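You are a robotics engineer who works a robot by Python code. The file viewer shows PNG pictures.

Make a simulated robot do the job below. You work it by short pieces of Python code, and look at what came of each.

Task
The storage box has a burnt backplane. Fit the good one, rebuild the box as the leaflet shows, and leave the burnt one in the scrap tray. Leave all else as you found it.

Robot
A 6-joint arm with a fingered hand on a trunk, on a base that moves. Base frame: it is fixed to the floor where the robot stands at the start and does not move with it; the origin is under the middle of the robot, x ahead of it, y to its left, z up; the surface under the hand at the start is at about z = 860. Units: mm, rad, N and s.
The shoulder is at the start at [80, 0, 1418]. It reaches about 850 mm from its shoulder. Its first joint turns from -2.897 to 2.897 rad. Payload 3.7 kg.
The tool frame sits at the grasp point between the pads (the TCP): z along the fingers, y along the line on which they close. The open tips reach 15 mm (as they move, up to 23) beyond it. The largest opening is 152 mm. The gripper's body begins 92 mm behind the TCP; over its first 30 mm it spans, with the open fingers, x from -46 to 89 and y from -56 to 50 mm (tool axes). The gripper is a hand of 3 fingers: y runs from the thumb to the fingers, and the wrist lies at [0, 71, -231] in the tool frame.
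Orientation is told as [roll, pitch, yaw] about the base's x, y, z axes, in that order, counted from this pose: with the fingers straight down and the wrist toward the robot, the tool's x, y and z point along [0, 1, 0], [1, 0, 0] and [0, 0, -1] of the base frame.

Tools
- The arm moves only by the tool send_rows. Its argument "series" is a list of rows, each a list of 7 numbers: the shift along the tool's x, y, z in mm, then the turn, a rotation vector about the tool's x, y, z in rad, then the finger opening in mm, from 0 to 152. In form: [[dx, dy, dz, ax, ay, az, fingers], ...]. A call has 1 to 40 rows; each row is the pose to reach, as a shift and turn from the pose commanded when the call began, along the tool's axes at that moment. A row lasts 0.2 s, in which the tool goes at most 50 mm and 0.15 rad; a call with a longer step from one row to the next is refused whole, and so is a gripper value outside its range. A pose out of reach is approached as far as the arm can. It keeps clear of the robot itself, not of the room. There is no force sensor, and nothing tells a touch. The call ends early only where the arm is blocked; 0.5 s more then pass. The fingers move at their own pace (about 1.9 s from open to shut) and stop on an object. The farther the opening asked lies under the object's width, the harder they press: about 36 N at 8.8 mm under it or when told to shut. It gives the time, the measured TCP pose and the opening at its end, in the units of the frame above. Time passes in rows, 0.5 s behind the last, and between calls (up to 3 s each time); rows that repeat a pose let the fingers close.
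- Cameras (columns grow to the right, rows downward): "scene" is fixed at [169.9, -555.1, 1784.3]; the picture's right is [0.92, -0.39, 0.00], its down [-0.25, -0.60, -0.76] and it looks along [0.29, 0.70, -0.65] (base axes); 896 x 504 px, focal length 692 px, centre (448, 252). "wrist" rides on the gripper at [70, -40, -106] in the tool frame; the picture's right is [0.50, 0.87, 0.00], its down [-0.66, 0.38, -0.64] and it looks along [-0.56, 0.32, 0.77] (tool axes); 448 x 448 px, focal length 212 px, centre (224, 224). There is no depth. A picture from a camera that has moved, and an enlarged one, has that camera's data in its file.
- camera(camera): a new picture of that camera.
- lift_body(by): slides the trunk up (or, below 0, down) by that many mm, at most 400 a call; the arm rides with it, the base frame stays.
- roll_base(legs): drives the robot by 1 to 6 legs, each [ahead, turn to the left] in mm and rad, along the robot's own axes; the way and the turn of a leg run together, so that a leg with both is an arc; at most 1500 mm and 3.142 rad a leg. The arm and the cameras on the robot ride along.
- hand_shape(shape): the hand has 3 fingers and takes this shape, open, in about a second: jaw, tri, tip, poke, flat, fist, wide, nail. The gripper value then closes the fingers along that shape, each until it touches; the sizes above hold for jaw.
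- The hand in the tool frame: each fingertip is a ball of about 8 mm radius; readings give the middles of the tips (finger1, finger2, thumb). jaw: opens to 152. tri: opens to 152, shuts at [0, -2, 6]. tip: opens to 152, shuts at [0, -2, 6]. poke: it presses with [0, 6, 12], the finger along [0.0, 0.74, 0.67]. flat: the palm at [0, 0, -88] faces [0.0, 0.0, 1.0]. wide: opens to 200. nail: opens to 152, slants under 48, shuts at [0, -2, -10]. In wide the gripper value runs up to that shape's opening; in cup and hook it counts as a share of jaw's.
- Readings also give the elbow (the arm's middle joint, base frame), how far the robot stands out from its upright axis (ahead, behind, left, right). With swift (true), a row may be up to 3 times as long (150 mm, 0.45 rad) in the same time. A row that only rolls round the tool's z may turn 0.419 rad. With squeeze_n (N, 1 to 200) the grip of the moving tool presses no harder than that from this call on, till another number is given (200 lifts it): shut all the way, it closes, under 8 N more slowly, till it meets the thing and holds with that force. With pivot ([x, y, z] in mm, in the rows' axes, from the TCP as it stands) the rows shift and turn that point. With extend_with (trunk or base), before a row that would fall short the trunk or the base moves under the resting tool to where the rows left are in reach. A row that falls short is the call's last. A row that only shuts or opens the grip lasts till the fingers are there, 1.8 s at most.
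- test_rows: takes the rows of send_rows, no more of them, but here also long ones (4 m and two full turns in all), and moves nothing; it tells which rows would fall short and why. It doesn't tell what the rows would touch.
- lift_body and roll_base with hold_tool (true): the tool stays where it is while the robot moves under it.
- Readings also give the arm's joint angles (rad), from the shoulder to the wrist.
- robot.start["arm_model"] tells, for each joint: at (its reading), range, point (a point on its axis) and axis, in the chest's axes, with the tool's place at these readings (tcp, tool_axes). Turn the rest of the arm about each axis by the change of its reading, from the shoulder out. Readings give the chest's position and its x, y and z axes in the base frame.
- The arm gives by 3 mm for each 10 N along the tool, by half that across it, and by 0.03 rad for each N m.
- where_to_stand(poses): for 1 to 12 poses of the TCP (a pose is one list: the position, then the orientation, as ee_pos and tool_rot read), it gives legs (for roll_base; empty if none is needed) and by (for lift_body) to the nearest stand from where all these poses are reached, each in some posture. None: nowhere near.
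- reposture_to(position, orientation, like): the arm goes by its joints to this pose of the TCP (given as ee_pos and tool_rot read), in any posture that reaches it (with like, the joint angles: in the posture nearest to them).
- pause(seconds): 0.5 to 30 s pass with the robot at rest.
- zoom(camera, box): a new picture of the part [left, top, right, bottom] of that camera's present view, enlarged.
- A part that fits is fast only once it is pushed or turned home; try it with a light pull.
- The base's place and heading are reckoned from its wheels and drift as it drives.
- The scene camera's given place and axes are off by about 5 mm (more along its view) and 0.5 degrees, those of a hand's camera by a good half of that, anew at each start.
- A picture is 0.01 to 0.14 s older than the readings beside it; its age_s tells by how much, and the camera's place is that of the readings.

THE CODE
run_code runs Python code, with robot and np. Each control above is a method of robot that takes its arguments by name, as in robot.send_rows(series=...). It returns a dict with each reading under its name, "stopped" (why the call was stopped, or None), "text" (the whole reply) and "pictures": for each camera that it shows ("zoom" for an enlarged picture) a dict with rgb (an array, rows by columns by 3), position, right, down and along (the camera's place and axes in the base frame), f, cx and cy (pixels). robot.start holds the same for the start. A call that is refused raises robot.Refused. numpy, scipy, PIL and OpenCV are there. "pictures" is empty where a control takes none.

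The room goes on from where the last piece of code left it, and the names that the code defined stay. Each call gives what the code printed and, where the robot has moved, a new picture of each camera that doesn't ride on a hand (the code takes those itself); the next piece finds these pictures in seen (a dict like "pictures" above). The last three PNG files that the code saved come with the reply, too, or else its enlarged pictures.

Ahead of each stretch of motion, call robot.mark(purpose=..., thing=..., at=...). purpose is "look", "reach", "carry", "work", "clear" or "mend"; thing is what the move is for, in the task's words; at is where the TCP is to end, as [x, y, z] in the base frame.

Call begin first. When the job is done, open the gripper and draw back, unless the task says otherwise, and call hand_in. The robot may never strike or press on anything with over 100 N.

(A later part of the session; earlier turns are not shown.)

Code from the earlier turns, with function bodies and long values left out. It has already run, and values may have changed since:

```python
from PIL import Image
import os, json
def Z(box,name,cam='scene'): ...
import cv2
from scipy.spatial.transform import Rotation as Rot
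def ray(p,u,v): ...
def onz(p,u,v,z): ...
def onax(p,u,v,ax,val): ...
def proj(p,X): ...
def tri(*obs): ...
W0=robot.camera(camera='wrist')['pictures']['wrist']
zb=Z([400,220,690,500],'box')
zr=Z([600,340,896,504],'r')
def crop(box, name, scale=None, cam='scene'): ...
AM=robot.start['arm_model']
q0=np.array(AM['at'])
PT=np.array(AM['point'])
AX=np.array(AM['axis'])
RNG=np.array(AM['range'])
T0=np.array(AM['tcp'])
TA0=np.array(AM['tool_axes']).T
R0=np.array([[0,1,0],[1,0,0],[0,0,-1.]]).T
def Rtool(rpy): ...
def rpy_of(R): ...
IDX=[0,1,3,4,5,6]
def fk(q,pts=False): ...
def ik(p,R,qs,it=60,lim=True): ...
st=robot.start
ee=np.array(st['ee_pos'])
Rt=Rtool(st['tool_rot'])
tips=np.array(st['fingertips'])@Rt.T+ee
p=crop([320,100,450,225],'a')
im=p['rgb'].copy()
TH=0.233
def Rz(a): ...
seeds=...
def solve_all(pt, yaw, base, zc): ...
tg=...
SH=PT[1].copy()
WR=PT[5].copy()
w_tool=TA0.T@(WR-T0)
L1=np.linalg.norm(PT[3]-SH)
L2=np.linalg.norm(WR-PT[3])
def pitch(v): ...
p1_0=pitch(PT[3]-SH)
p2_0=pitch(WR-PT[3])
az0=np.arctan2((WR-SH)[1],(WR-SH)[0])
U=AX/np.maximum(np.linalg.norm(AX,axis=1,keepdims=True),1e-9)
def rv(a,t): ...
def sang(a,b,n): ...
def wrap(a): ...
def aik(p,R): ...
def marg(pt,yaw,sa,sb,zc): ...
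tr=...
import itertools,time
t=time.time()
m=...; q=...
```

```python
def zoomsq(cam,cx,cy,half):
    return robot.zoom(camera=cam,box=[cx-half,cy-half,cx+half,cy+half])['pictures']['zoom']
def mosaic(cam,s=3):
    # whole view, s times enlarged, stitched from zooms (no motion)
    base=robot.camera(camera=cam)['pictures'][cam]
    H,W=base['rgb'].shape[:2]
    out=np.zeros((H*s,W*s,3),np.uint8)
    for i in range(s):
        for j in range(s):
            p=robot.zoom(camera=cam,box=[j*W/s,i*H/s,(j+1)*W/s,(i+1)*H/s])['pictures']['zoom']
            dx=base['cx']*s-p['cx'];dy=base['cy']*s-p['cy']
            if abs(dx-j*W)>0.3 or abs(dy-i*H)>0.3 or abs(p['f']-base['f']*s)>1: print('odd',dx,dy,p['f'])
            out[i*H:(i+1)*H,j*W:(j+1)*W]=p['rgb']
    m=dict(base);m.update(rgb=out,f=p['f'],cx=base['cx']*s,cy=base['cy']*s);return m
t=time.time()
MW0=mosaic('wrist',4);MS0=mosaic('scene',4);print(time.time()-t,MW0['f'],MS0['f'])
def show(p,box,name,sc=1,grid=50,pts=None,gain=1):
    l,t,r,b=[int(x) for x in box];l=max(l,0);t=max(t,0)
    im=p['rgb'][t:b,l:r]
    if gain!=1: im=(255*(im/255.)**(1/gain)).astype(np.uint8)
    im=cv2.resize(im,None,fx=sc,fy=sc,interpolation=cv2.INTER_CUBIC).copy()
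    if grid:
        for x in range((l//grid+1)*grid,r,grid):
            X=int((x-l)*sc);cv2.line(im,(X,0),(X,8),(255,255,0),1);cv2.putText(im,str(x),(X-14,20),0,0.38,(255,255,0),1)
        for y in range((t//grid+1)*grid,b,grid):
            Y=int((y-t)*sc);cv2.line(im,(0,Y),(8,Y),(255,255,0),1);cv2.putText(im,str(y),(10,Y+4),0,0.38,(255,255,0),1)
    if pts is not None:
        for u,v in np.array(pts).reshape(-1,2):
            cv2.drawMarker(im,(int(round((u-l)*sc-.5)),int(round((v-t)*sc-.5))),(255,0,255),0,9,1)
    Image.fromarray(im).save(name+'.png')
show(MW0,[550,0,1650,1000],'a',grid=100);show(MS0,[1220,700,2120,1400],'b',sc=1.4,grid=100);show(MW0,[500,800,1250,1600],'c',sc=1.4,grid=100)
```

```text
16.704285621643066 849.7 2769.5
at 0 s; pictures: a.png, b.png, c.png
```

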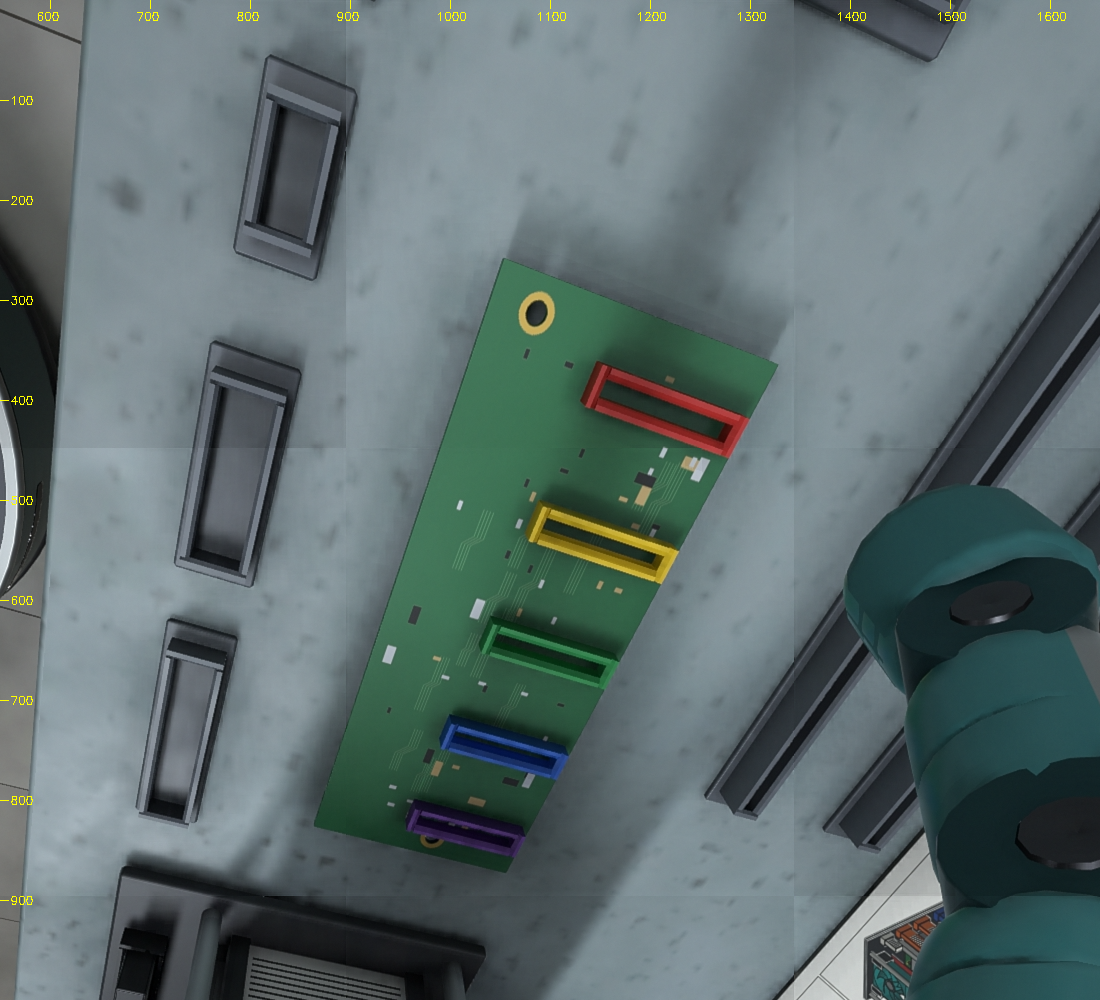

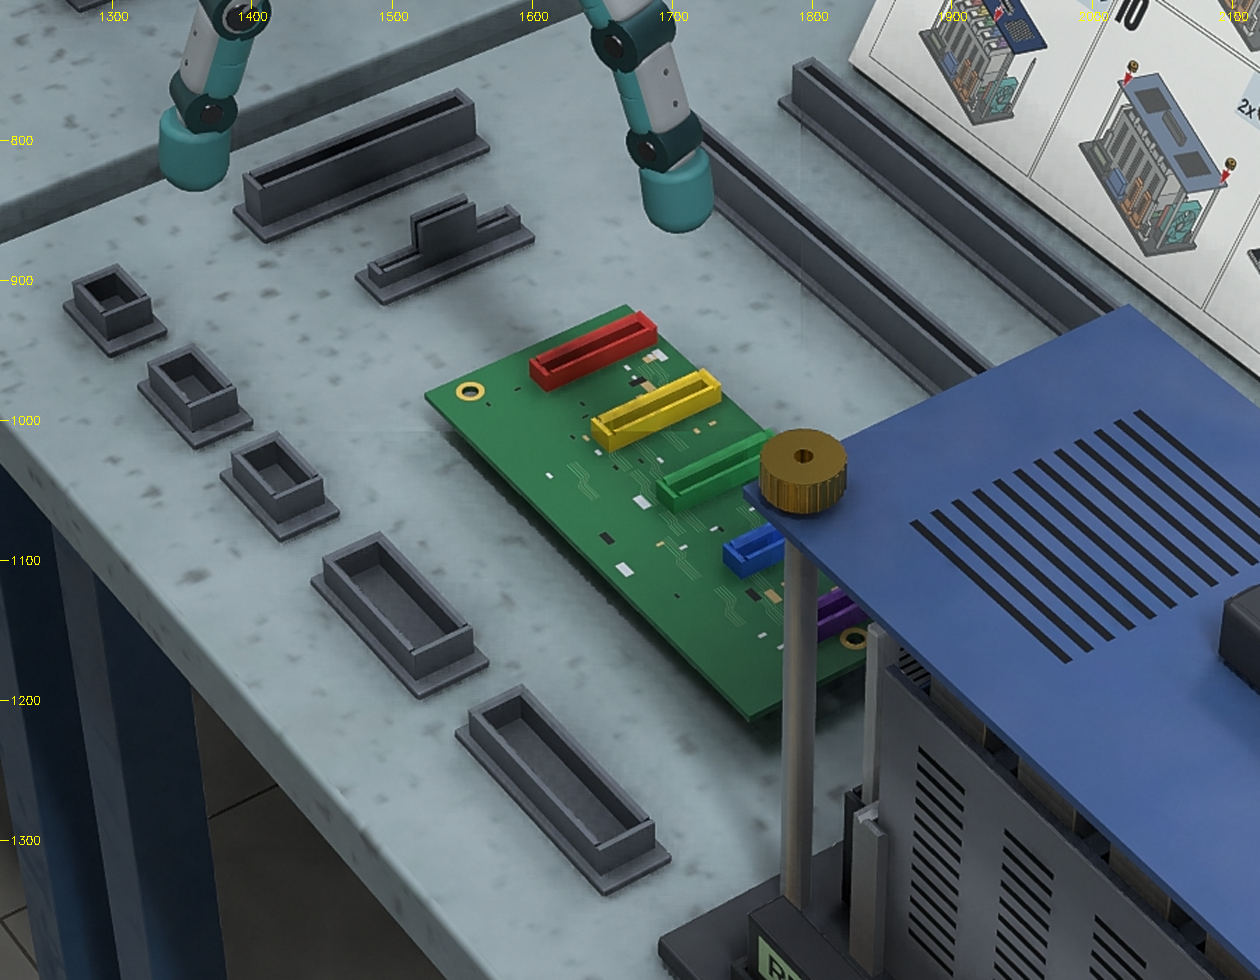

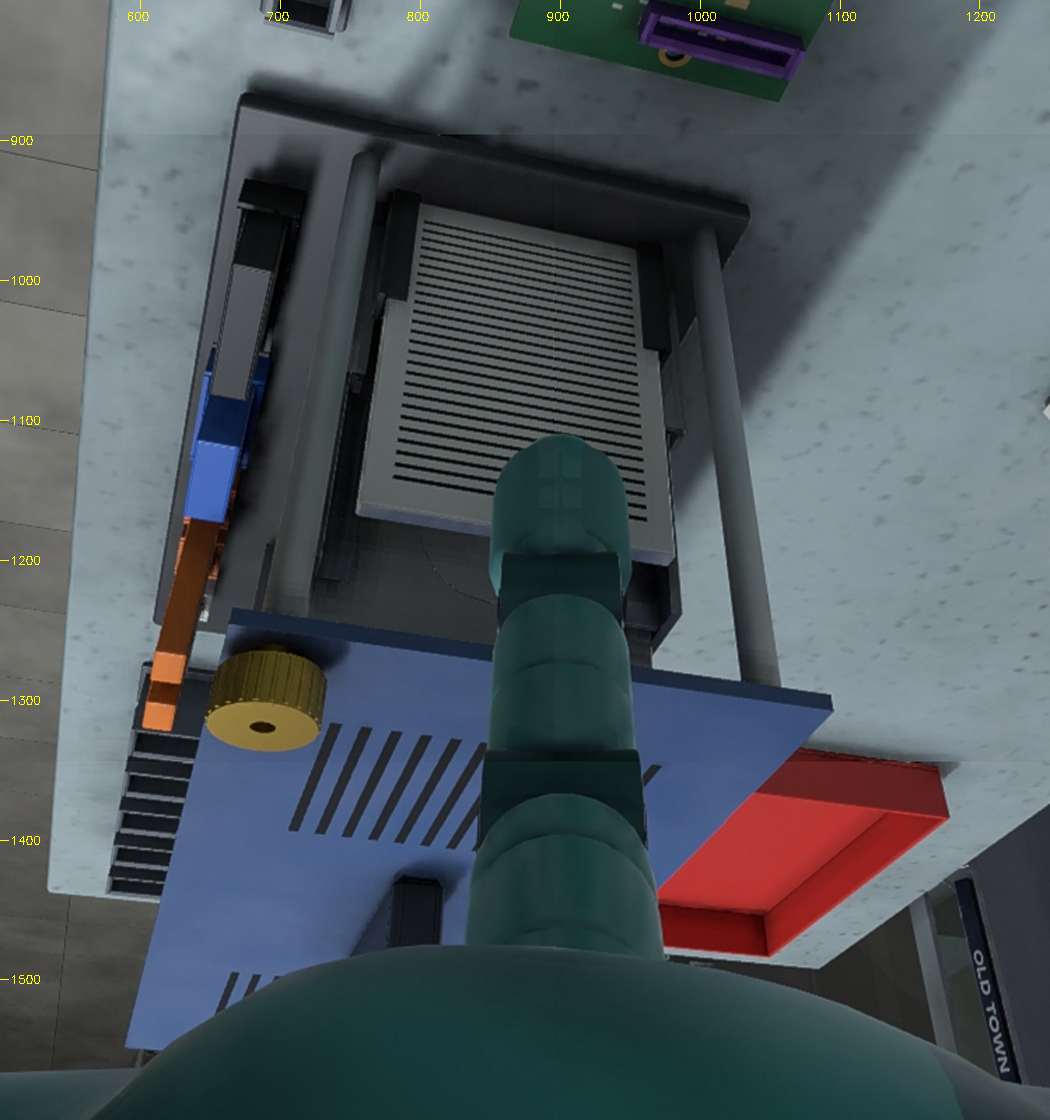

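```python
from scipy.optimize import least_squares
CAL={'s':np.zeros(6),'w':np.zeros(6)}
def camR(p): 
    M=np.array([p['right'],p['down'],p['along']],float).T
    u,s,vt=np.linalg.svd(M);return u@vt
def corr(p,kind,c=None,bp=None):
    c=CAL[kind] if c is None else c
    R=camR(p);o=np.array(p['position'],float)+R@c[:3];R=R@Rot.from_rotvec(c[3:]).as_matrix()
    q=dict(p);q.update(position=o,right=R[:,0],down=R[:,1],along=R[:,2]);return q
A_=lambda u,v:(550+u,v);B_=lambda u,v:(1220+u/1.4,700+v/1.4);C_=lambda u,v:(500+u/1.4,800+v/1.4)
def toM(p,u,v,M):
    o,d=ray(p,u,v);return tuple(proj(M,o+d*1000))
cor=[('b',A_(504,259),B_(425,394)),('b',A_(778,365),B_(626,305)),('b',A_(315,826),B_(751,717)),('b',A_(537,313),B_(470,391)),('b',A_(432,839),B_(854,637)),
('b',A_(389,654),B_(624,569)),('b',A_(477,608),B_(642,502)),('b',A_(460,505),B_(549,476)),
('h',A_(269,55),B_(220,478)),('h',A_(234,249),B_(281,538)),('h',A_(316,279),B_(339,511)),('h',A_(213,341),B_(311,580)),('h',A_(175,563),B_(420,694)),('h',A_(252,586),B_(488,660)),
('h',A_(170,618),B_(455,734)),('h',A_(137,808),B_(606,891)),('h',A_(933,60),B_(534,238)),
('n',C_(262,727),B_(803,456)),('l',C_(229,623),B_(744,485)),('l',C_(833,711),B_(1129,304)),('l',C_(296,830),B_(1067,661)),('l',C_(335,724),B_(914,522)),
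('l',C_(125,1047),toM(zb,538,335,MS0)),('t',C_(948,817),toM(zr,587,72,MS0))]
grp=sorted(set(c[0] for c in cor))
tipobs=[(tips[2],B_(195,163)),(tips[1],B_(678,204))]
def res(x):
    s=corr(MS0,'s',x[:6]);w=corr(MW0,'w',x[6:12]);zs=dict(zip(grp,x[12:12+len(grp)]));xy=x[12+len(grp):].reshape(-1,2)
    r=[x[:3]/[5,5,8],x[3:6]/0.009,x[6:9]/3,x[9:12]/0.005,[(zs['h']-862.5)/2]]
    for (g,a,b),P in zip(cor,xy):
        X=np.r_[P,zs[g]];r+=[(proj(w,X)-a)/1.,(proj(s,X)-b)/1.]
    for X,b in tipobs: r.append((proj(s,X)-b)/[1.5,4])
    return np.concatenate(r)
X0=np.array([tri((MW0,*a),(MS0,*b))[0] for g,a,b in cor])
x0=np.r_[np.zeros(12),[np.mean([X[2] for X,c in zip(X0,cor) if c[0]==g]) for g in grp],X0[:,:2].ravel()]
sol=least_squares(res,x0,x_scale='jac');x=sol.x
print(x[:3],x[3:6]*1000,x[6:9],x[9:12]*1000,dict(zip(grp,x[12:12+len(grp)])));print(sol.fun[12:])
CAL['s']=x[:6].copy();CAL['w']=x[6:12].copy()
XY=x[12+len(grp):].reshape(-1,2)
for c,P in zip(cor,XY): print(c[0],P,(Rz(-TH)@np.r_[P,0])[:2])
```

```text
[-2.77  3.88 11.75] [-2.69 10.51 -7.16] [ 0.91 -3.5   2.32] [ 5.09  0.63 -1.78] {'b': np.float64(880.7192408195484), 'h': np.float64(864.437194301993), 'l': np.float64(1041.6047080080093), 'n': np.float64(1056.4244273154325), 't': np.float64(888.2029408051684)}
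[ 0.97  0.2   0.22 -0.58 -0.05  0.04  0.28 -0.48 -0.45 -0.75  0.89 -0.12 -1.57  0.19 -0.12  0.03  0.68  0.07 -1.03  0.69  0.88  0.09 -0.23  0.16  0.4   0.28
  0.22 -0.45  0.21 -0.07 -0.15  0.26  0.1  -0.62  0.36  0.01 -2.26  0.65 -0.02 -0.71  1.14 -0.01 -0.41  0.68  0.81 -0.12 -0.02  0.17 -0.15  0.76 -0.15 -0.56
  1.13  0.05 -0.82  0.8   1.05 -1.15  0.74  0.32 -2.17  0.23 -0.07 -0.13  0.26  0.1   0.03 -0.13  0.27 -0.26 -0.2   0.35 -0.26  0.47  0.05 -0.49  0.6   0.11
  0.77 -0.42 -0.19 -1.46 -0.37  1.15 -1.43  0.11 -0.73  0.21  0.48  1.6   0.9  -0.86  0.81 -0.47 -0.36  0.16 -0.31  1.47 -0.12 -1.55  0.16]
b [466.39 462.63] [560.61 342.45]
b [550.46 482.7 ] [647.04 342.56]
b [512.34 270.84] [561.03 145.22]
b [481.77 457.53] [574.4  333.92]
b [557.84 290.68] [609.88 154.02]
b [499.19 350.67] [566.67 225.93]
b [516.8  380.04] [590.59 250.44]
b [492.25 404.69] [572.39 280.1 ]
h [391.15 466.55] [488.3  363.63]
h [400.63 426.28] [488.23 322.25]
h [424.12 431.93] [512.39 322.33]
h [404.44 402.79] [486.52 298.53]
h [420.48 335.74] [486.64 229.58]
h [447.25 342.17] [514.17 229.65]
h [426.16 315.68] [487.53 208.75]
h [446.58 230.96] [487.84 121.6 ]
h [539.57 551.53] [652.33 412.04]
n [497.61 198.41] [529.97  78.15]
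l [483.52 208.36] [518.57  91.09]
l [621.55 240.41] [660.27  90.4 ]
l [538.09 110.26] [549.01 -16.97]
l [522.   175.88] [548.51  50.6 ]
l [ 564.33 -126.35] [ 519.9  -253.24]
t [1003.28  -87.03] [ 956.08 -316.33]
at 0 s; pictures: none, as the robot has not moved
```

```python
TH=0.236
RT=Rz(TH)
def toT(X): return np.array(X,float)@RT
def toB(X): return np.array(X,float)@RT.T
def tcam(p):
    q=dict(p)
    for k in ('position','right','down','along'): q[k]=toT(p[k])
    return q
s0=tcam(corr(MS0,'s'));w0=tcam(corr(MW0,'w'))
show(MS0,[1660,900,2700,1560],'a',sc=1.4,grid=100,gain=1.4);show(MS0,[1700,1340,2760,2016],'b',sc=1.4,grid=100,gain=1.4);show(MS0,[2500,1400,3584,2016],'c',sc=1.2,grid=100)
```

```text
at 0 s; pictures: a.png, b.png, c.png
```

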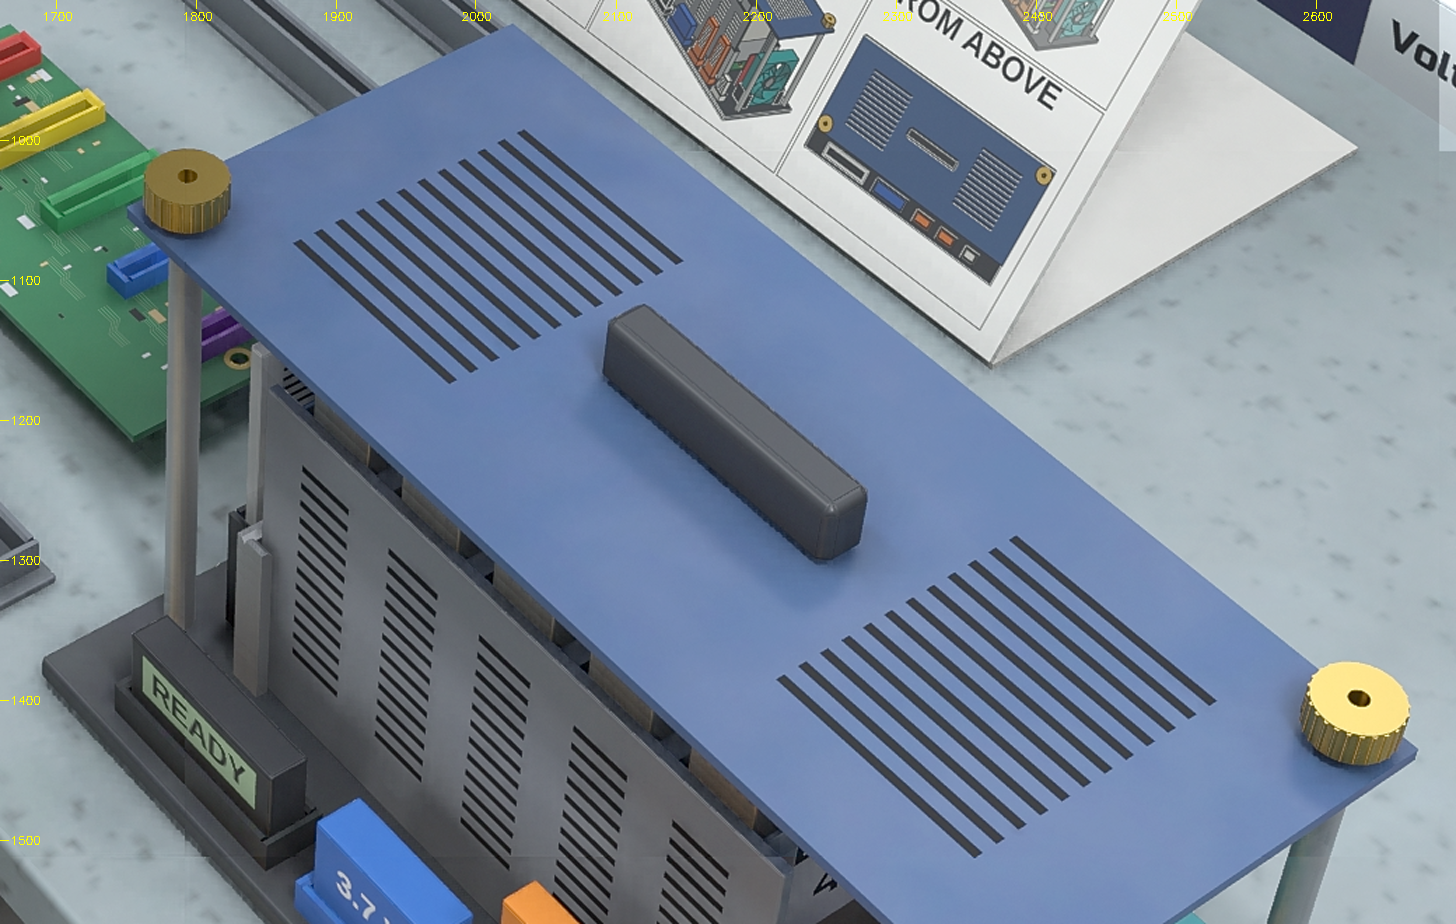

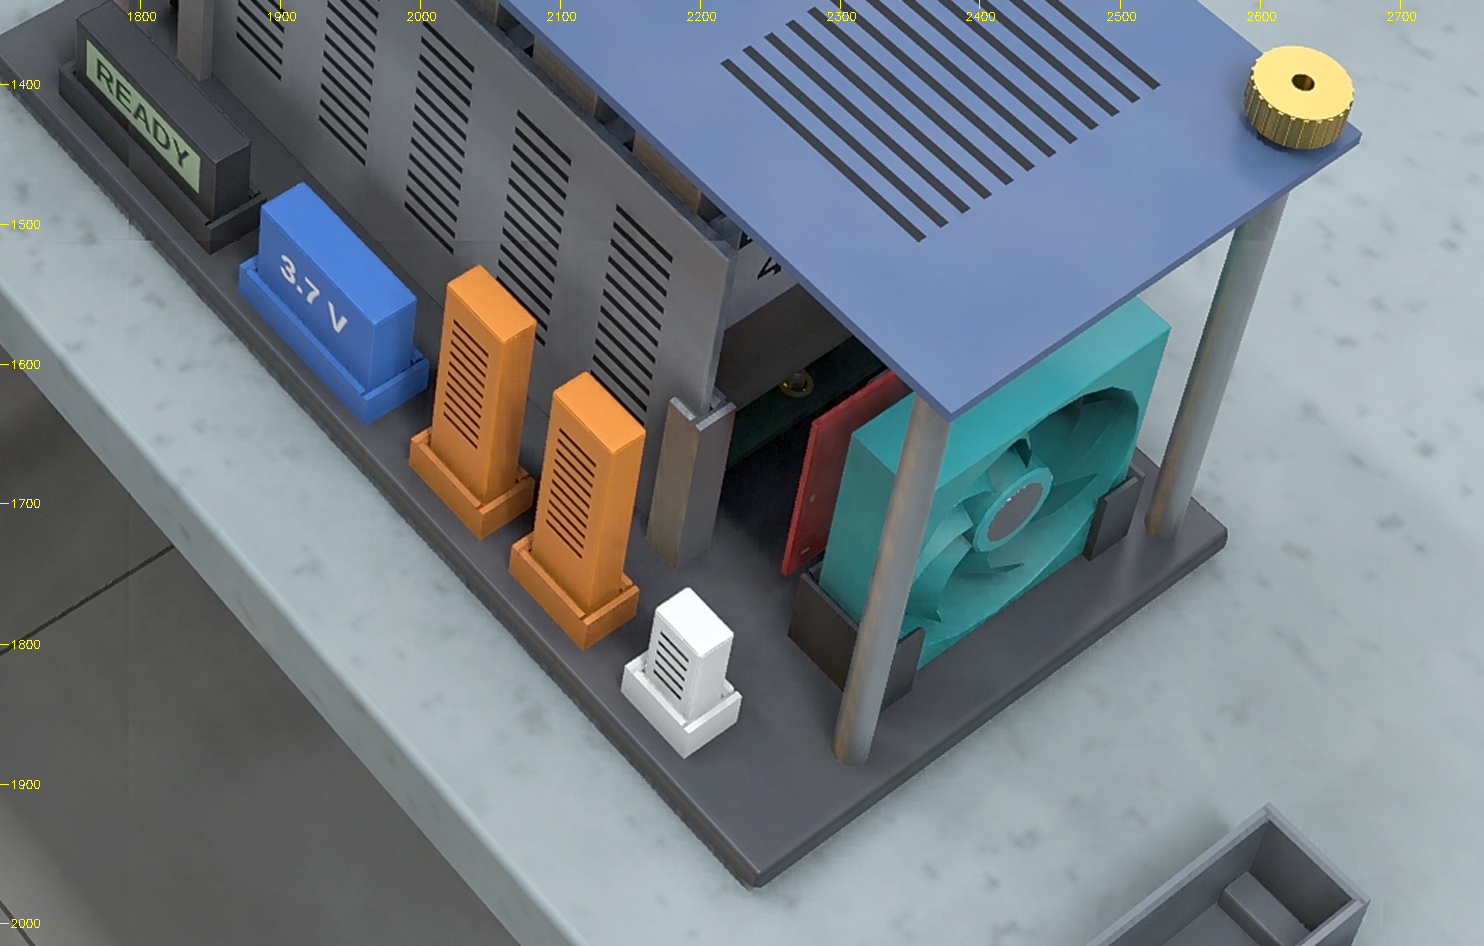

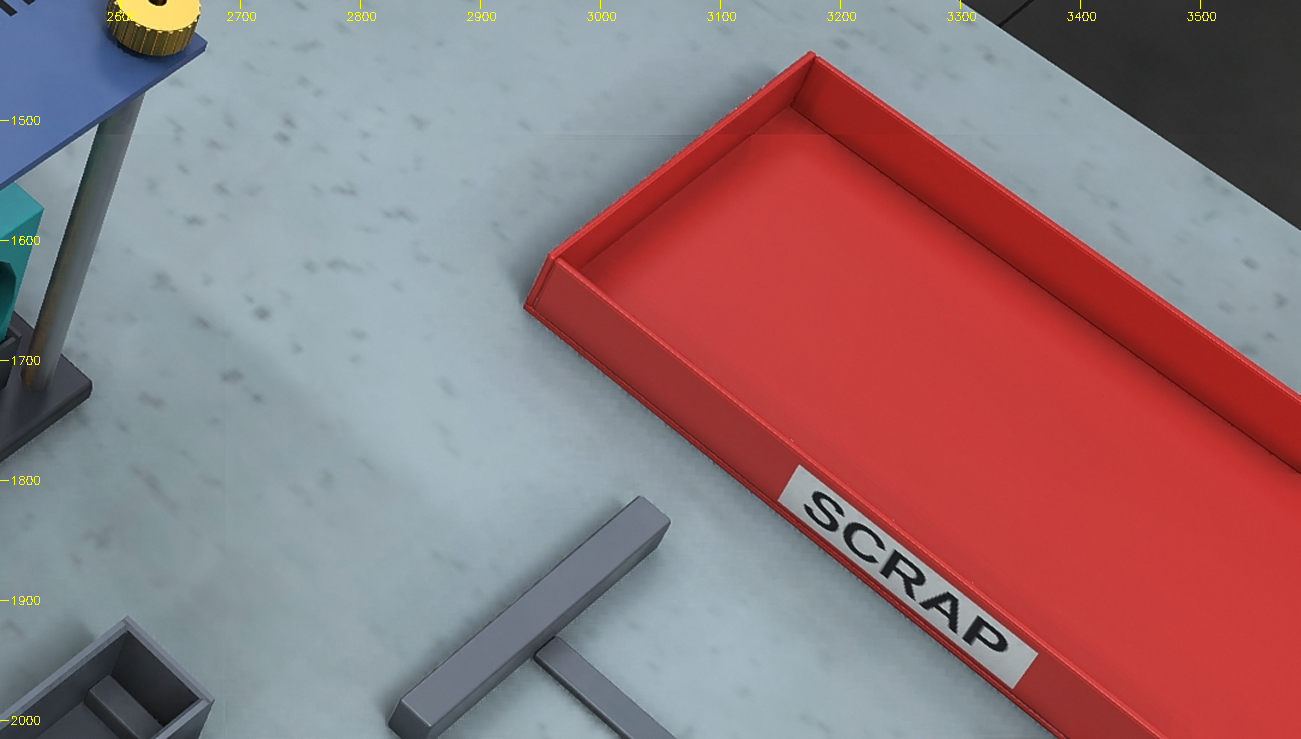

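```python
np.set_printoptions(precision=1)
a_=lambda u,v:(1660+u/1.4,900+v/1.4);b_=lambda u,v:(1700+u/1.4,1340+v/1.4);c_=lambda u,v:(2500+u/1.2,1400+v/1.2)
zl_=1041.6
print('lid',[onz(s0,*q,zl_) for q in (a_(128,210),a_(512,25),a_(1416,749),b_(951,413))])
print('nuts',onz(s0,*a_(187,176),1056.4),onz(s0,*a_(1358,698),1056.4), 'dia',np.linalg.norm(onz(s0,*a_(143,177),1056.4)-onz(s0,*a_(231,177),1056.4)))
h1=onz(s0,*a_(602,376),zl_);h2=onz(s0,*a_(820,565),zl_);h3=onz(s0,*a_(862,541),zl_);print('handle foot',h1,h2,h3)
print('handle top',onax(s0,*a_(869,487),0,h3[0]),onax(s0,*a_(607,320),0,h1[0]))
print('base',[onz(s0,*q,860) for q in (a_(42,675),b_(756,890),b_(1229,545))],onax(s0,*b_(758,875),0,onz(s0,*b_(756,890),860)[0]))
zb_=868
print('posts',onz(s0,*b_(850,752),zb_),onz(s0,*b_(1163,527),zb_))
c1=onz(s0,*b_(677,567),zb_);print('channel',onz(s0,*b_(646,540),zb_),c1,onz(s0,*b_(709,548),zb_),onax(s0,*b_(702,426),0,c1[0]))
for a in (c1[0]+4,c1[0]+5): print('panel',onax(s0,*a_(271,388),0,a),onax(s0,*a_(783,878),0,a))
print('pin',onz(s0,*b_(795,385),875))
print('rails',[onz(s0,*B_(*q),863) for q in ((779,102),(930,392))],[onz(w0,*A_(*q),863) for q in ((706,797),(757,816),(823,829),(880,849))])
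print('rail top',[onz(s0,*B_(*q),880) for q in ((793,66),(812,58))])
print('tray',[onz(s0,*c_(*q),860) for q in ((524,307),(1060,738))],[onz(s0,*c_(*q),888) for q in ((549,257),(811,52))],onz(w0,*C_(768,955),888))
print('H',[onz(s0,*c_(*q),872) for q in ((398,702),(640,496),(670,520),(427,727))],onz(s0,*c_(389,722),860))
print('dh',[onz(s0,*c_(*q),895) for q in ((127,617),(213,701))],[onz(w0,*C_(*q),895) for q in ((145,663),(107,893))])
print('table',[onz(w0,*C_(*q),860) for q in ((48,890),(818,968),(105,50))])
print('leaflet',onz(s0,*a_(992,366),860),onz(s0,*B_(850,63),860),onz(s0,*a_(1357,148),860))
```

```text
lid [array([ 518. ,   88. , 1041.6]), array([ 660. ,   88. , 1041.6]), array([ 658.3, -257.8, 1041.6]), array([ 516.4, -257.4, 1041.6])]
nuts [ 530.    76.5 1056.4] [ 647.  -245.1 1056.4] dia 24.641780376047258
handle foot [ 582.5  -41.4 1041.6] [ 582.1 -126.8 1041.6] [ 596.8 -127.  1041.6]
handle top [ 596.8 -126.1 1060.8] [ 582.5  -40.9 1062. ]
base [array([488.5,  92.1, 860. ]), array([ 487.2, -254.7,  860. ]), array([ 665.8, -256.2,  860. ])] [ 487.2 -254.3  866.7]
posts [ 530.6 -243.3  868. ] [ 650.  -244.3  868. ]
channel [ 531.4 -163.1  868. ] [ 532.4 -174.6  868. ] [ 543.7 -175.3  868. ] [ 532.4 -174.4  931.6]
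panel [536.4  43.6 995.9] [ 536.4 -169.7  992. ]
panel [537.4  44.8 994.3] [ 537.4 -168.9  990.4]
pin [ 596.7 -152.9  875. ]
rails [array([782., 428., 863.]), array([721.3, 252.9, 863. ])] [array([721.2, 194.4, 863. ]), array([747.9, 192.1, 863. ]), array([779.8, 194.4, 863. ]), array([811.3, 192.3, 863. ])]
rail top [array([786.8, 425.4, 880. ]), array([796.1, 425.4, 880. ])]
tray [array([ 808.4, -317.6,  860. ]), array([ 807.3, -507.5,  860. ])] [array([ 808.1, -318.1,  888. ]), array([ 956. , -318.6,  888. ])] [ 953.1 -582.4  888. ]
H [array([ 648.7, -385.7,  872. ]), array([ 767.5, -386.2,  872. ]), array([ 767.7, -396.8,  872. ]), array([ 649.1, -395.8,  872. ])] [ 649.4 -385.7  860. ]
dh [array([ 590.8, -326. ,  895. ]), array([ 590.1, -358.6,  895. ])] [array([ 487.5, -248.9,  895. ]), array([ 486.6, -568.7,  895. ])]
table [array([ 441.7, -690.7,  860. ]), array([1048.3, -692.5,  860. ]), array([441.5,  87.5, 860. ])]
leaflet [828.5  16.5 860. ] [823.5 436.  860. ] [1017.7   19.3  860. ]
at 0 s; pictures: none, as the robot has not moved
```

```python
def search(pts,yaws,sas,sbs,zcs=(1479,1440,1400,1350,1300),tilt=(0,0)):
    print('    ',' | '.join('%15d'%s for s in sbs))
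    for sa in sas:
        row=[]
        for sb in sbs:
            best=(-9,0,0)
            for y in yaws:
                R=Rtool([np.radians(tilt[0]),np.radians(tilt[1]),0]);R=Rot.from_euler('xy',np.radians(tilt)).as_matrix()@Rtool([0,0,np.radians(y)])
                for zc in zcs:
                    ms=[];sg=set()
                    for pt in pts:
                        q,m=aik(np.array(pt,float)-[sa-80,sb,zc],R);ms.append(m)
                        if m<best[0]: break
                        if q is not None: sg.add(q[6]>0)
                    m=min(ms) if len(sg)<2 else -9
                    if m>best[0]:best=(m,y,zc)
            row.append('%5.2f %4d %4d'%best if best[0]>-0.15 else ' '*15)
        print('%4d'%sa,' | '.join(row))
drv=[(589,15,1020),(589,-141,1020),(589,15,1155),(589,-141,1155),(539,-342,1015),(539,-552,1015),(539,-342,1060),(539,-552,1060),(589,-245,1195)]
search(drv,[90,150,-150,-90],range(0,221,30),range(-400,1,50))
print('tilt');search(drv,[90,150,-150,-90],range(0,221,30),range(-400,1,50),tilt=(0,-12))
lid=[(589,-84,1052),(589,-84,1085),(708,-500,885),(708,-300,1085)]
print('lid');search(lid,[120,180,-120,60,-60],range(0,281,30),range(-400,1,50))
```

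```text
-400 |            -350 |            -300 |            -250 |            -200 |            -150 |            -100 |             -50 |               0
   0                 |                 | -0.10 -150 1400 | -0.04 -150 1400 | -0.11 -150 1300 |                 |                 |                 |                
  30                 |                 | -0.09  150 1300 | -0.05 -150 1479 | -0.01 -150 1350 | -0.11   90 1350 | -0.08  150 1300 |                 |                
  60                 |                 | -0.09  -90 1440 | -0.08 -150 1479 | -0.02 -150 1440 | -0.05 -150 1300 |                 |                 |                
  90                 | -0.06  150 1400 | -0.11  -90 1479 | -0.11 -150 1479 | -0.04 -150 1479 | -0.01 -150 1400 |                 |                 |                
 120 -0.14  150 1350 | -0.07  150 1440 |                 | -0.13 -150 1479 | -0.06 -150 1479 | -0.01 -150 1440 | -0.14 -150 1350 |                 |                
 150 -0.12  150 1440 | -0.10  150 1479 |                 |                 | -0.09 -150 1479 | -0.02 -150 1479 | -0.12 -150 1440 |                 |                
 180 -0.07  150 1479 | -0.13  150 1479 |                 |                 | -0.11 -150 1479 | -0.06 -150 1479 | -0.11 -150 1479 |                 |                
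 210 -0.12  150 1479 |                 |                 |                 | -0.13 -150 1479 | -0.13 -150 1479 | -0.12 -150 1479 |                 |                
tilt
                -400 |            -350 |            -300 |            -250 |            -200 |            -150 |            -100 |             -50 |               0
   0 -0.11 -150 1300 |                 | -0.03  150 1300 | -0.02 -150 1300 |  0.04 -150 1350 | -0.01   90 1350 |                 |                 |                
  30                 | -0.01  150 1300 |  0.01  -90 1440 | -0.04 -150 1300 |  0.03 -150 1440 |  0.07 -150 1300 | -0.13   90 1400 | -0.13  150 1300 |                
  60 -0.14  150 1300 |  0.00  150 1400 |  0.01  -90 1479 | -0.06 -150 1300 |  0.01 -150 1479 |  0.07 -150 1400 | -0.11 -150 1300 |                 |                
  90 -0.02  150 1350 | -0.02  150 1350 | -0.06  -90 1479 | -0.09 -150 1350 | -0.01 -150 1350 |  0.06 -150 1440 | -0.01 -150 1350 |                 |                
 120  0.04  150 1400 | -0.05  150 1400 | -0.12  150 1350 | -0.11 -150 1350 | -0.03 -150 1400 |  0.05 -150 1479 |  0.04 -150 1400 | -0.15   90 1479 |                
 150  0.02  150 1440 | -0.08  150 1400 |                 |                 | -0.06 -150 1400 |  0.03 -150 1479 |  0.06 -150 1440 | -0.12 -150 1350 |                
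 180 -0.01  150 1440 | -0.12  150 1400 |                 |                 | -0.10 -150 1440 |  0.01 -150 1479 |  0.04 -150 1479 | -0.11 -150 1400 |                
 210 -0.06  150 1440 |                 |                 |                 | -0.14 -150 1440 | -0.02 -150 1479 |  0.03 -150 1479 | -0.11 -150 1400 |                
lid
                -400 |            -350 |            -300 |            -250 |            -200 |            -150 |            -100 |             -50 |               0
   0                 |                 |                 |                 |                 |                 |                 |                 |                
  30                 |                 |                 |                 |                 |                 |                 |                 |                
  60 -0.08  180 1300 |                 |                 |                 |                 |                 |                 |                 |                
  90 -0.06  120 1300 | -0.08  180 1350 | -0.14  180 1300 |                 |                 |                 |                 |                 |                
 120  0.03 -120 1300 | -0.06  180 1400 | -0.11  120 1350 |                 |                 |                 |                 |                 |                
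 150  0.15 -120 1300 |  0.06 -120 1300 | -0.07 -120 1300 |                 |                 |                 |                 |                 |                
 180  0.16 -120 1400 |  0.10 -120 1350 |  0.02 -120 1350 | -0.13  120 1440 |                 |                 |                 |                 |                
 210  0.16 -120 1440 |  0.13 -120 1400 |  0.04 -120 1400 | -0.11 -120 1350 | -0.13  120 1440 |                 |                 |                 |                
 240  0.15 -120 1479 |  0.16 -120 1440 |  0.06 -120 1440 | -0.01 -120 1400 | -0.10  120 1479 | -0.14  120 1440 |                 |                 |                
 270  0.10 -120 1479 |  0.17 -120 1479 |  0.06 -120 1440 |  0.02 -120 1440 | -0.12 -120 1400 | -0.09  120 1479 | -0.14  120 1440 |                 |
at 0 s; pictures: none, as the robot has not moved
```

```python
def search2(pts,yaws,sas,sbs,zcs=(1479,1440,1400,1350,1300,1250,1200),tilt=(0,0),lim=0.0):
    print('    ',' | '.join('%13d'%s for s in sbs))
    for sa in sas:
        row=[]
        for sb in sbs:
            best=(-9,0,0)
            for y in yaws:
                R=Rot.from_euler('xy',np.radians(tilt)).as_matrix()@Rtool([0,0,np.radians(y)])
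                for sg in (1,-1):
                    ms=[]
                    for pt in pts:
                        mm=-9
                        for zc in zcs:
                            q,m=aik(np.array(pt,float)-[sa-80,sb,zc],R)
                            if q is not None and q[6]*sg>0: mm=max(mm,m)
                        ms.append(mm)
                        if mm<best[0]:break
                    if min(ms)>best[0]:best=(min(ms),y,int(np.argmin(ms)))
            row.append('%5.2f %4d %2d'%best if best[0]>lim else ' '*13)
        print('%4d'%sa,' | '.join(row))
t=time.time()
search2(drv,[90,150,-150,-90],range(0,221,40),range(-450,1,50),lim=-0.05)
print('lid');search2(lid,[120,180,-120],range(80,281,40),range(-450,1,50),lim=-0.05)
pan=[(538,-63,983),(640,-63,983),(538,-63,1100),(640,-63,1100),(734,311,980),(795,311,980),(734,311,1010),(795,311,1010)]
print('pan');search2(pan,[120,180,-120],range(80,321,40),range(-100,351,50),lim=-0.05)
print(time.time()-t)
```

```text
-450 |          -400 |          -350 |          -300 |          -250 |          -200 |          -150 |          -100 |           -50 |             0
   0               |               |               |               | -0.02 -150  2 |               |               |               |               |              
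  40               |               |               |  0.01  -90  5 |               |  0.01 -150  2 |  0.01   90  0 |               |               |              
  80               |               | -0.03  150  7 |               |               | -0.03 -150  2 |  0.04 -150  2 |               |               |              
 120               |               |               |               |               |               |  0.01 -150  2 |  0.03 -150  7 |               |              
 160               | -0.01  150  8 |               |               |               |               | -0.02 -150  2 | -0.01 -150  8 |               |              
 200               |               |               |               |               |               |               |               |               |              
lid
              -450 |          -400 |          -350 |          -300 |          -250 |          -200 |          -150 |          -100 |           -50 |             0
  80               |               |  0.02  120  2 |               |               |               |               |               |               |              
 120  0.30 -120  1 |  0.25 -120  2 |  0.16  120  1 |  0.13  120  1 |  0.12  120  1 |               |               |               |               |              
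 160  0.22 -120  1 |  0.27 -120  1 |  0.30 -120  2 |  0.23 -120  2 |  0.03  120  1 |  0.05  120  1 |  0.08  120  1 |               |               |              
 200  0.15 -120  1 |  0.21 -120  1 |  0.27 -120  1 |  0.29 -120  2 |  0.22 -120  2 |  0.06 -120  2 |  0.01  120  1 |  0.06  120  1 |               |              
 240  0.09 -120  1 |  0.15 -120  1 |  0.21 -120  1 |  0.21 -120  3 |  0.17 -120  3 |  0.14 -120  3 |  0.04 -120  2 |  0.01  120  1 |  0.07  120  1 |              
 280  0.03 -120  1 |  0.08 -120  1 |  0.15 -120  1 |  0.14 -120  3 |  0.09 -120  3 |  0.06 -120  3 |  0.03 -120  3 | -0.04  120  1 |  0.03  120  1 |  0.09  120  2
pan
              -100 |           -50 |             0 |            50 |           100 |           150 |           200 |           250 |           300 |           350
  80               |               |               |               |               |               |               |               |               |              
 120               |               |               |               |               |               |               |               |               |              
 160               |               |               |               |               |               |               |               |  0.03  120  5 |  0.07  120  5
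 200               |               |               |               |               |  0.05  120  5 |  0.18  120  2 |  0.12  120  2 |  0.07  120  2 |  0.02  120  2
 240               |               |               |               |  0.15  120  2 |  0.20  120  2 |  0.13  120  2 |  0.06  120  2 |  0.01  120  2 | -0.04  120  2
 280               |               |               |  0.07  120  2 |  0.13  120  2 |  0.14  120  2 |  0.06  120  2 | -0.00  120  2 |               |              
 320               |               |               | -0.04  120  2 |  0.02  120  2 |  0.07  120  2 | -0.01  120  2 |               |               | -0.05  180  7
5.870428562164307
at 0 s; pictures: none, as the robot has not moved
```

```python
p=zoomsq('wrist',160,340,30);pz=tcam(corr(p,'w'))
show(p,[0,0,448,448],'a',sc=2.2,grid=50,gain=1.4,pts=[proj(pz,[487,b,895]) for b in range(-300,-651,-50)])
p=zoomsq('wrist',172,322,20)
show(p,[0,0,448,448],'b',sc=2,grid=50,gain=1.3)
os.remove('c.png')
print(robot.where_to_stand(poses=[list(toB([589,15,1155]))+[0,0,TH+np.pi/2],list(toB([589,-141,1020]))+[0,0,TH+np.pi/2],list(toB([539,-552,1015]))+[0,0,TH+np.pi/2]])['text'])
```

```text
legs: None
by: None
at 0 s; pictures: scene, a.png, b.png
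```

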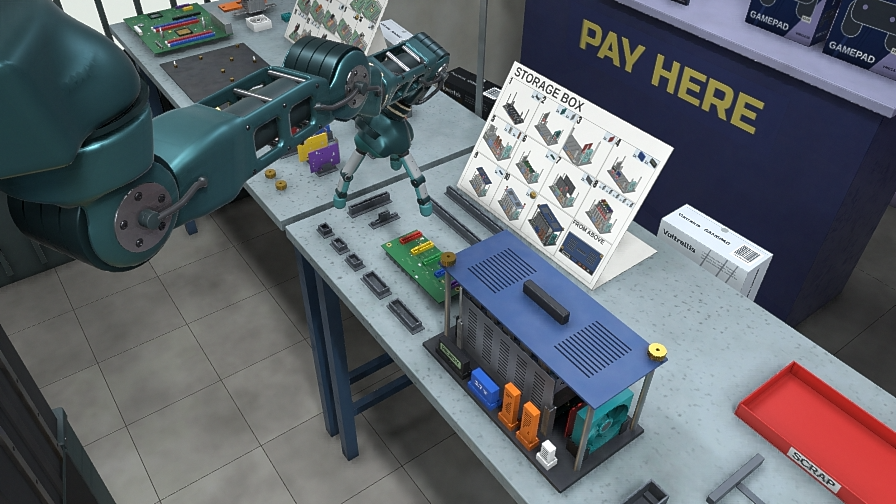

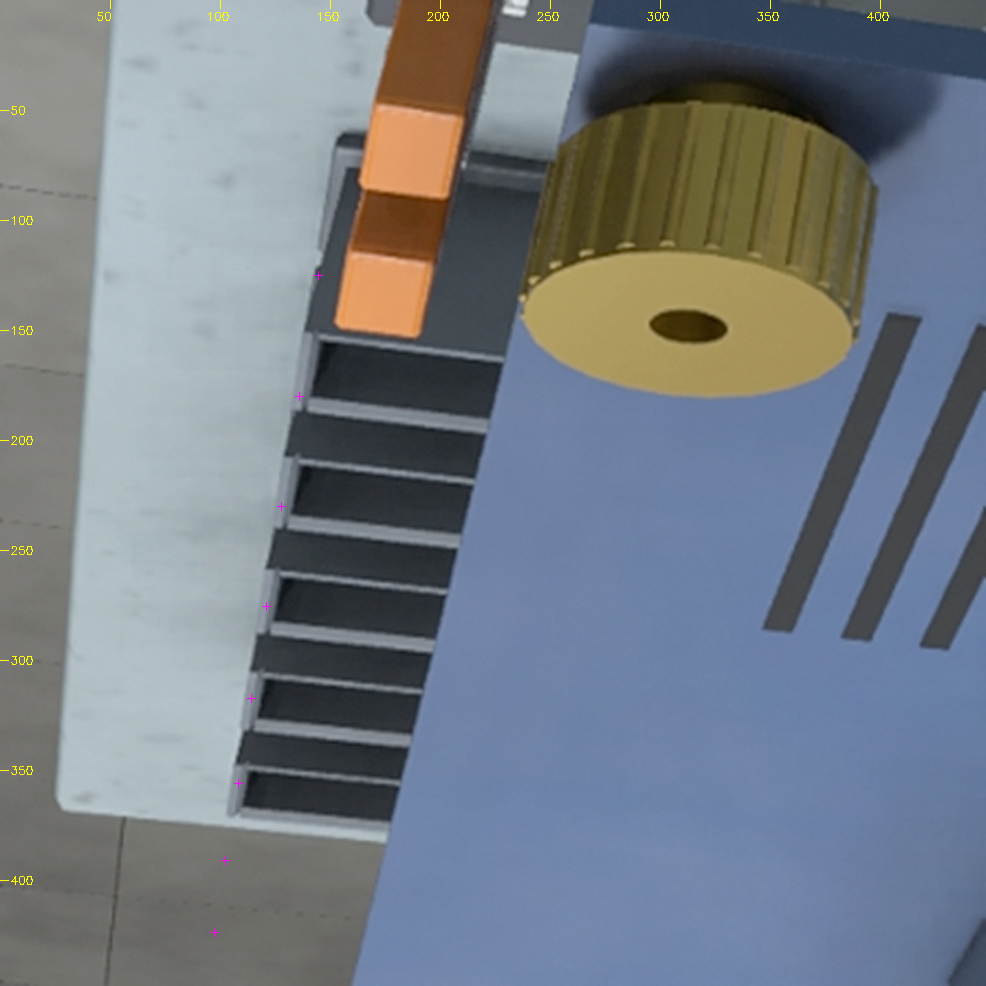

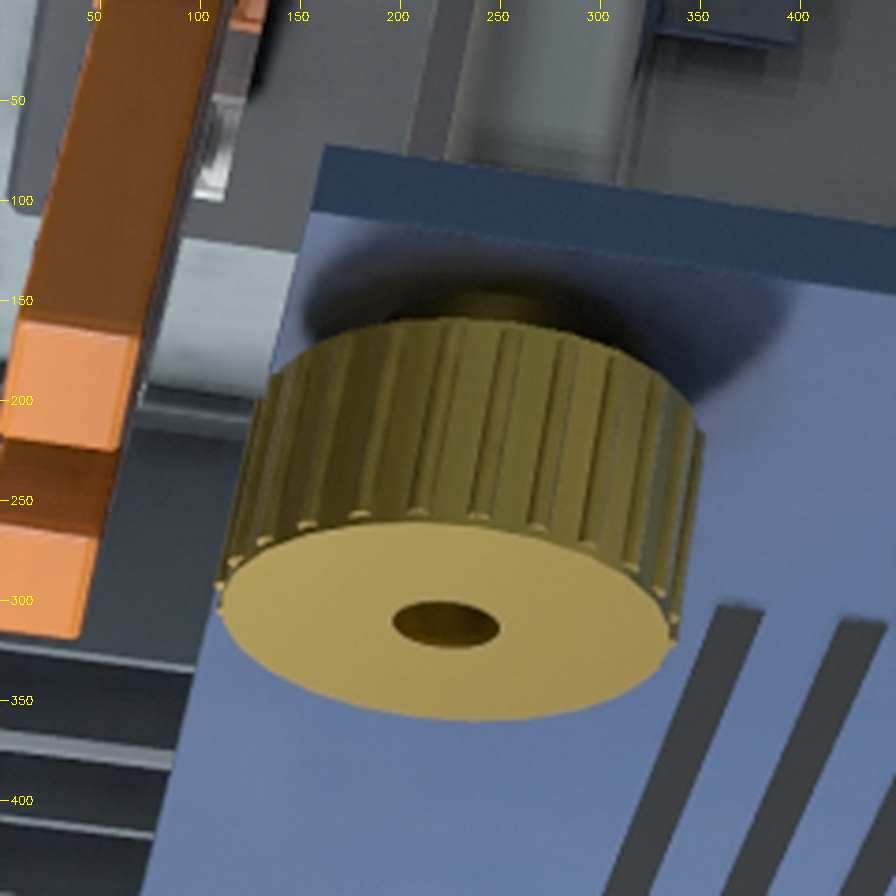

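```python
ODO=np.zeros(3)   # table = Rz(-TH+ODO[2]) @ reported + ODO[:2]
def Rrep(): return Rz(-TH+ODO[2])
def toT(X,vec=False): return np.array(X,float)@Rrep().T+(0 if vec else np.r_[ODO[:2],0])
def toB(X,vec=False): return (np.array(X,float)-(0 if vec else np.r_[ODO[:2],0]))@Rrep()
def wcam(p):
    q=corr(p,'w');q['position']=toT(q['position'])
    for k in ('right','down','along'): q[k]=toT(q[k],True)
    return q
def scam(p):
    q=corr(p,'s')
    for k in ('position','right','down','along'): q[k]=Rz(-TH)@q[k]
    return q
D=np.pi/180
def Rp(P): return Rot.from_euler('xy',[P[4]*D,P[5]*D]).as_matrix()@Rtool([0,0,P[3]*D])
def pose_of(p,R,g,ref):
    M=R@R0.T;z,x,y=Rot.from_matrix(M).as_euler('zxy')
    yaw=ref+wrap(z-ref*D)/D
    return np.r_[p,yaw,x/D,y/D,g]
ST=dict(robot.start);CMD=None;LOG=[]
def meas():
    return pose_of(toT(ST['ee_pos']),Rrep()@Rtool(ST['tool_rot']),ST['finger_gap'],CMD[3] if CMD is not None else 0)
CMD=meas();CMD[6]=152
def sync():
    g=CMD[6];CMD[:]=meas();CMD[6]=g
def chest():
    return toT(ST['chest position']),Rrep()@np.array(ST['chest axes']).T
def qof(P,zc=None):
    c,Rc=chest()
    if zc is not None:c[2]=zc
    return aik(Rc.T@(P[:3]-c),Rc.T@Rp(P))
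def W(p=None,yaw=None,g=None,v=42,tilt=None,d=None,w=7.5,hold=0): return dict(p=p,yaw=yaw,g=g,v=v,tilt=tilt,d=d,w=w,hold=hold)
def plan(wps,start=None,smooth=1.6):
    P=[np.array(CMD if start is None else start,float)];T=[0.]
    for w in wps:
        Q=P[-1].copy()
        if w['p'] is not None:Q[:3]=[c if x is None else x for x,c in zip(w['p'],Q[:3])]
        if w['d'] is not None:Q[:3]+=w['d']
        if w['yaw'] is not None:Q[3]=w['yaw']
        if w['tilt'] is not None:Q[4:6]=w['tilt']
        if w['g'] is not None:Q[6]=w['g']
        dq=Q-P[-1]
        T.append(T[-1]+max(np.linalg.norm(dq[:3])/w['v'],np.linalg.norm(dq[3:6])/w['w'],abs(dq[6])/16,1e-3));P.append(Q)
        if w['hold']:T.append(T[-1]+w['hold']);P.append(Q)
    P=np.array(P);T=np.array(T);n=int(np.ceil(T[-1]+smooth-1e-6));n=max(n,1)
    T=T*(n-smooth)/T[-1]
    off=np.linspace(-smooth,0,17)
    return np.array([[np.interp(k+off,T,P[:,j]).mean() for j in range(7)] for k in range(1,n+1)])
def rows_of(Ps,C):
    R=Rp(C)
    return [[*map(float,R.T@(P[:3]-C[:3])),*map(float,Rot.from_matrix(R.T@Rp(P)).as_rotvec()),float(np.clip(P[6],0,152))] for P in Ps]
def check(Ps,zc=None):
    r=[qof(P,zc) for P in Ps];ms=np.array([m for q,m in r]);i=int(ms.argmin())
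    qs=np.array([q for q,m in r if q is not None]);j=np.abs(np.diff(qs,axis=0)).max() if len(qs)>1 else 0
    print('rows',len(Ps),'min margin %.2f at row'%ms[i],i,Ps[i][:4],'q',None if r[i][0] is None else np.round(r[i][0],2).tolist(),'max dq %.2f'%j)
    return ms.min(),j
def upd(r):
    ST.update({k:v for k,v in r.items() if k!='pictures'});LOG.append(dict(ST))
def status():
    m=meas();print('t',ST['t'],'stop',ST.get('stopped'),'meas',m,'err',(m-CMD)[:6],'trunk',ST['chest position'][2],'q',ST['joint angles'],'tips',ST['fingertips'])
def go(wps,sq=None,resync=True,dry=False,smooth=1.6,force=False,**kw):
    if resync and not dry: sync()
    Ps=plan(wps,smooth=smooth);m,j=check(Ps)
    if dry or not force:
        tr=robot.test_rows(series=rows_of(Ps[np.unique(np.linspace(0,len(Ps)-1,min(40,len(Ps))).round().astype(int))],CMD))
        if dry: print(tr['text']);return Ps
        if j>1.2 or m<-0.02: print('NOT SENT',tr['text']);raise RuntimeError('reach')
    if sq is not None:kw['squeeze_n']=sq
    n=int(np.ceil(len(Ps)/40))
    for part in np.array_split(Ps,n):
        r=robot.send_rows(series=rows_of(part,CMD),**kw);upd(r);CMD[:]=part[-1]
        if r['stopped']: print('STOPPED',r['text']);status();sync();raise RuntimeError('stopped')
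    status();return r
def grip(g,sq=None,n=1):
    kw={} if sq is None else {'squeeze_n':sq}
    r=robot.send_rows(series=[[0,0,0,0,0,0,float(g)]]*n,**kw);upd(r);CMD[6]=g;status();return r
def lift(by):
    r=robot.lift_body(by=float(by));upd(r);CMD[2]+=by;status();return r
def mark(purpose,thing,at): robot.mark(purpose=purpose,thing=thing,at=[float(x) for x in toB(at)])
print(CMD,qof(CMD))
# how far round can the arm swing (same pose, turned about the shoulder)?
sh=toT([80.1,0.8,0])
for ang in (60,80,100,115):
    Ps=[]
    for k in np.linspace(0,ang,12)[1:]:
        P=CMD.copy();P[:3]=sh+Rz(k*D)@((CMD[:3]-sh)*[.85,.85,1]);P[3]+=k-80*min(1,k/20);Ps.append(P)
    print(ang,qof(Ps[-1]),robot.test_rows(series=rows_of(Ps,CMD))['text'])
```

```text
[ 538.3  265.3 1068.5  -13.6    0.    -0.1  152. ] (array([-0.7,  1.2,  0. ,  0.4,  0.5, -2.1,  0.9]), np.float64(-0.12150426246111934))
60 (array([-1.7,  0.5,  0. ,  1.8,  0.6, -1.9,  2.4]), np.float64(0.12134245692172207)) would fall short: row 1, 2, 3, 4, 5, 6, 7, 8, 9, 10, 11 (row 1: joint 3 at its end (1 is at the shoulder); short by 94.0 mm and 0.279 rad; another posture of the arm reaches the last pose; with extend_with the robot looks for a place from which the rows are in reach)
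fingertips at the last pose, as now bent (base frame): [[25.0, 497.0, 1063.0], [-25.0, 360.0, 1063.0], [-119.0, 471.0, 1063.0]]
80 (array([-2. ,  0.5,  0. ,  1.8,  0.6, -1.9,  2.4]), np.float64(0.12107491796565739)) would fall short: row 1, 2, 3, 4, 5, 6, 7, 8, 9, 10, 11 (row 1: joint 3 at its end (1 is at the shoulder); short by 102.0 mm and 0.384 rad; another posture of the arm reaches the last pose; with extend_with the robot looks for a place from which the rows are in reach)
fingertips at the last pose, as now bent (base frame): [[-142.0, 448.0, 1064.0], [-142.0, 302.0, 1064.0], [-268.0, 375.0, 1064.0]]
100 (array([-2.4,  0.5,  0. ,  1.8,  0.6, -1.9,  2.4]), np.float64(0.1208459391650416)) would fall short: row 1, 2, 3, 4, 5, 6, 7, 8, 9, 10, 11 (row 1: joint 3 at its end (1 is at the shoulder); short by 112.0 mm and 0.454 rad; no clear posture reaches the last pose from here; it does with the tool turned by [-0.087, 0.244, 0.0] rad about the base axes; with extend_with the robot looks for a place from which the rows are in reach)
fingertips at the last pose, as now bent (base frame): [[-282.0, 344.0, 1064.0], [-232.0, 207.0, 1064.0], [-375.0, 233.0, 1064.0]]
115 (array([-2.7,  0.5,  0. ,  1.8,  0.6, -1.9,  2.4]), np.float64(0.12071639234517817)) would fall short: row 1, 2, 3, 4, 5, 6, 7, 8, 9, 10, 11 (row 1: joint 3 at its end (1 is at the shoulder); short by 121.0 mm and 0.559 rad; no clear posture reaches the last pose from here; with extend_with the robot looks for a place from which the rows are in reach)
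fingertips at the last pose, as now bent (base frame): [[-359.0, 239.0, 1064.0], [-275.0, 119.0, 1064.0], [-420.0, 107.0, 1064.0]]
at 0 s; pictures: scene
```

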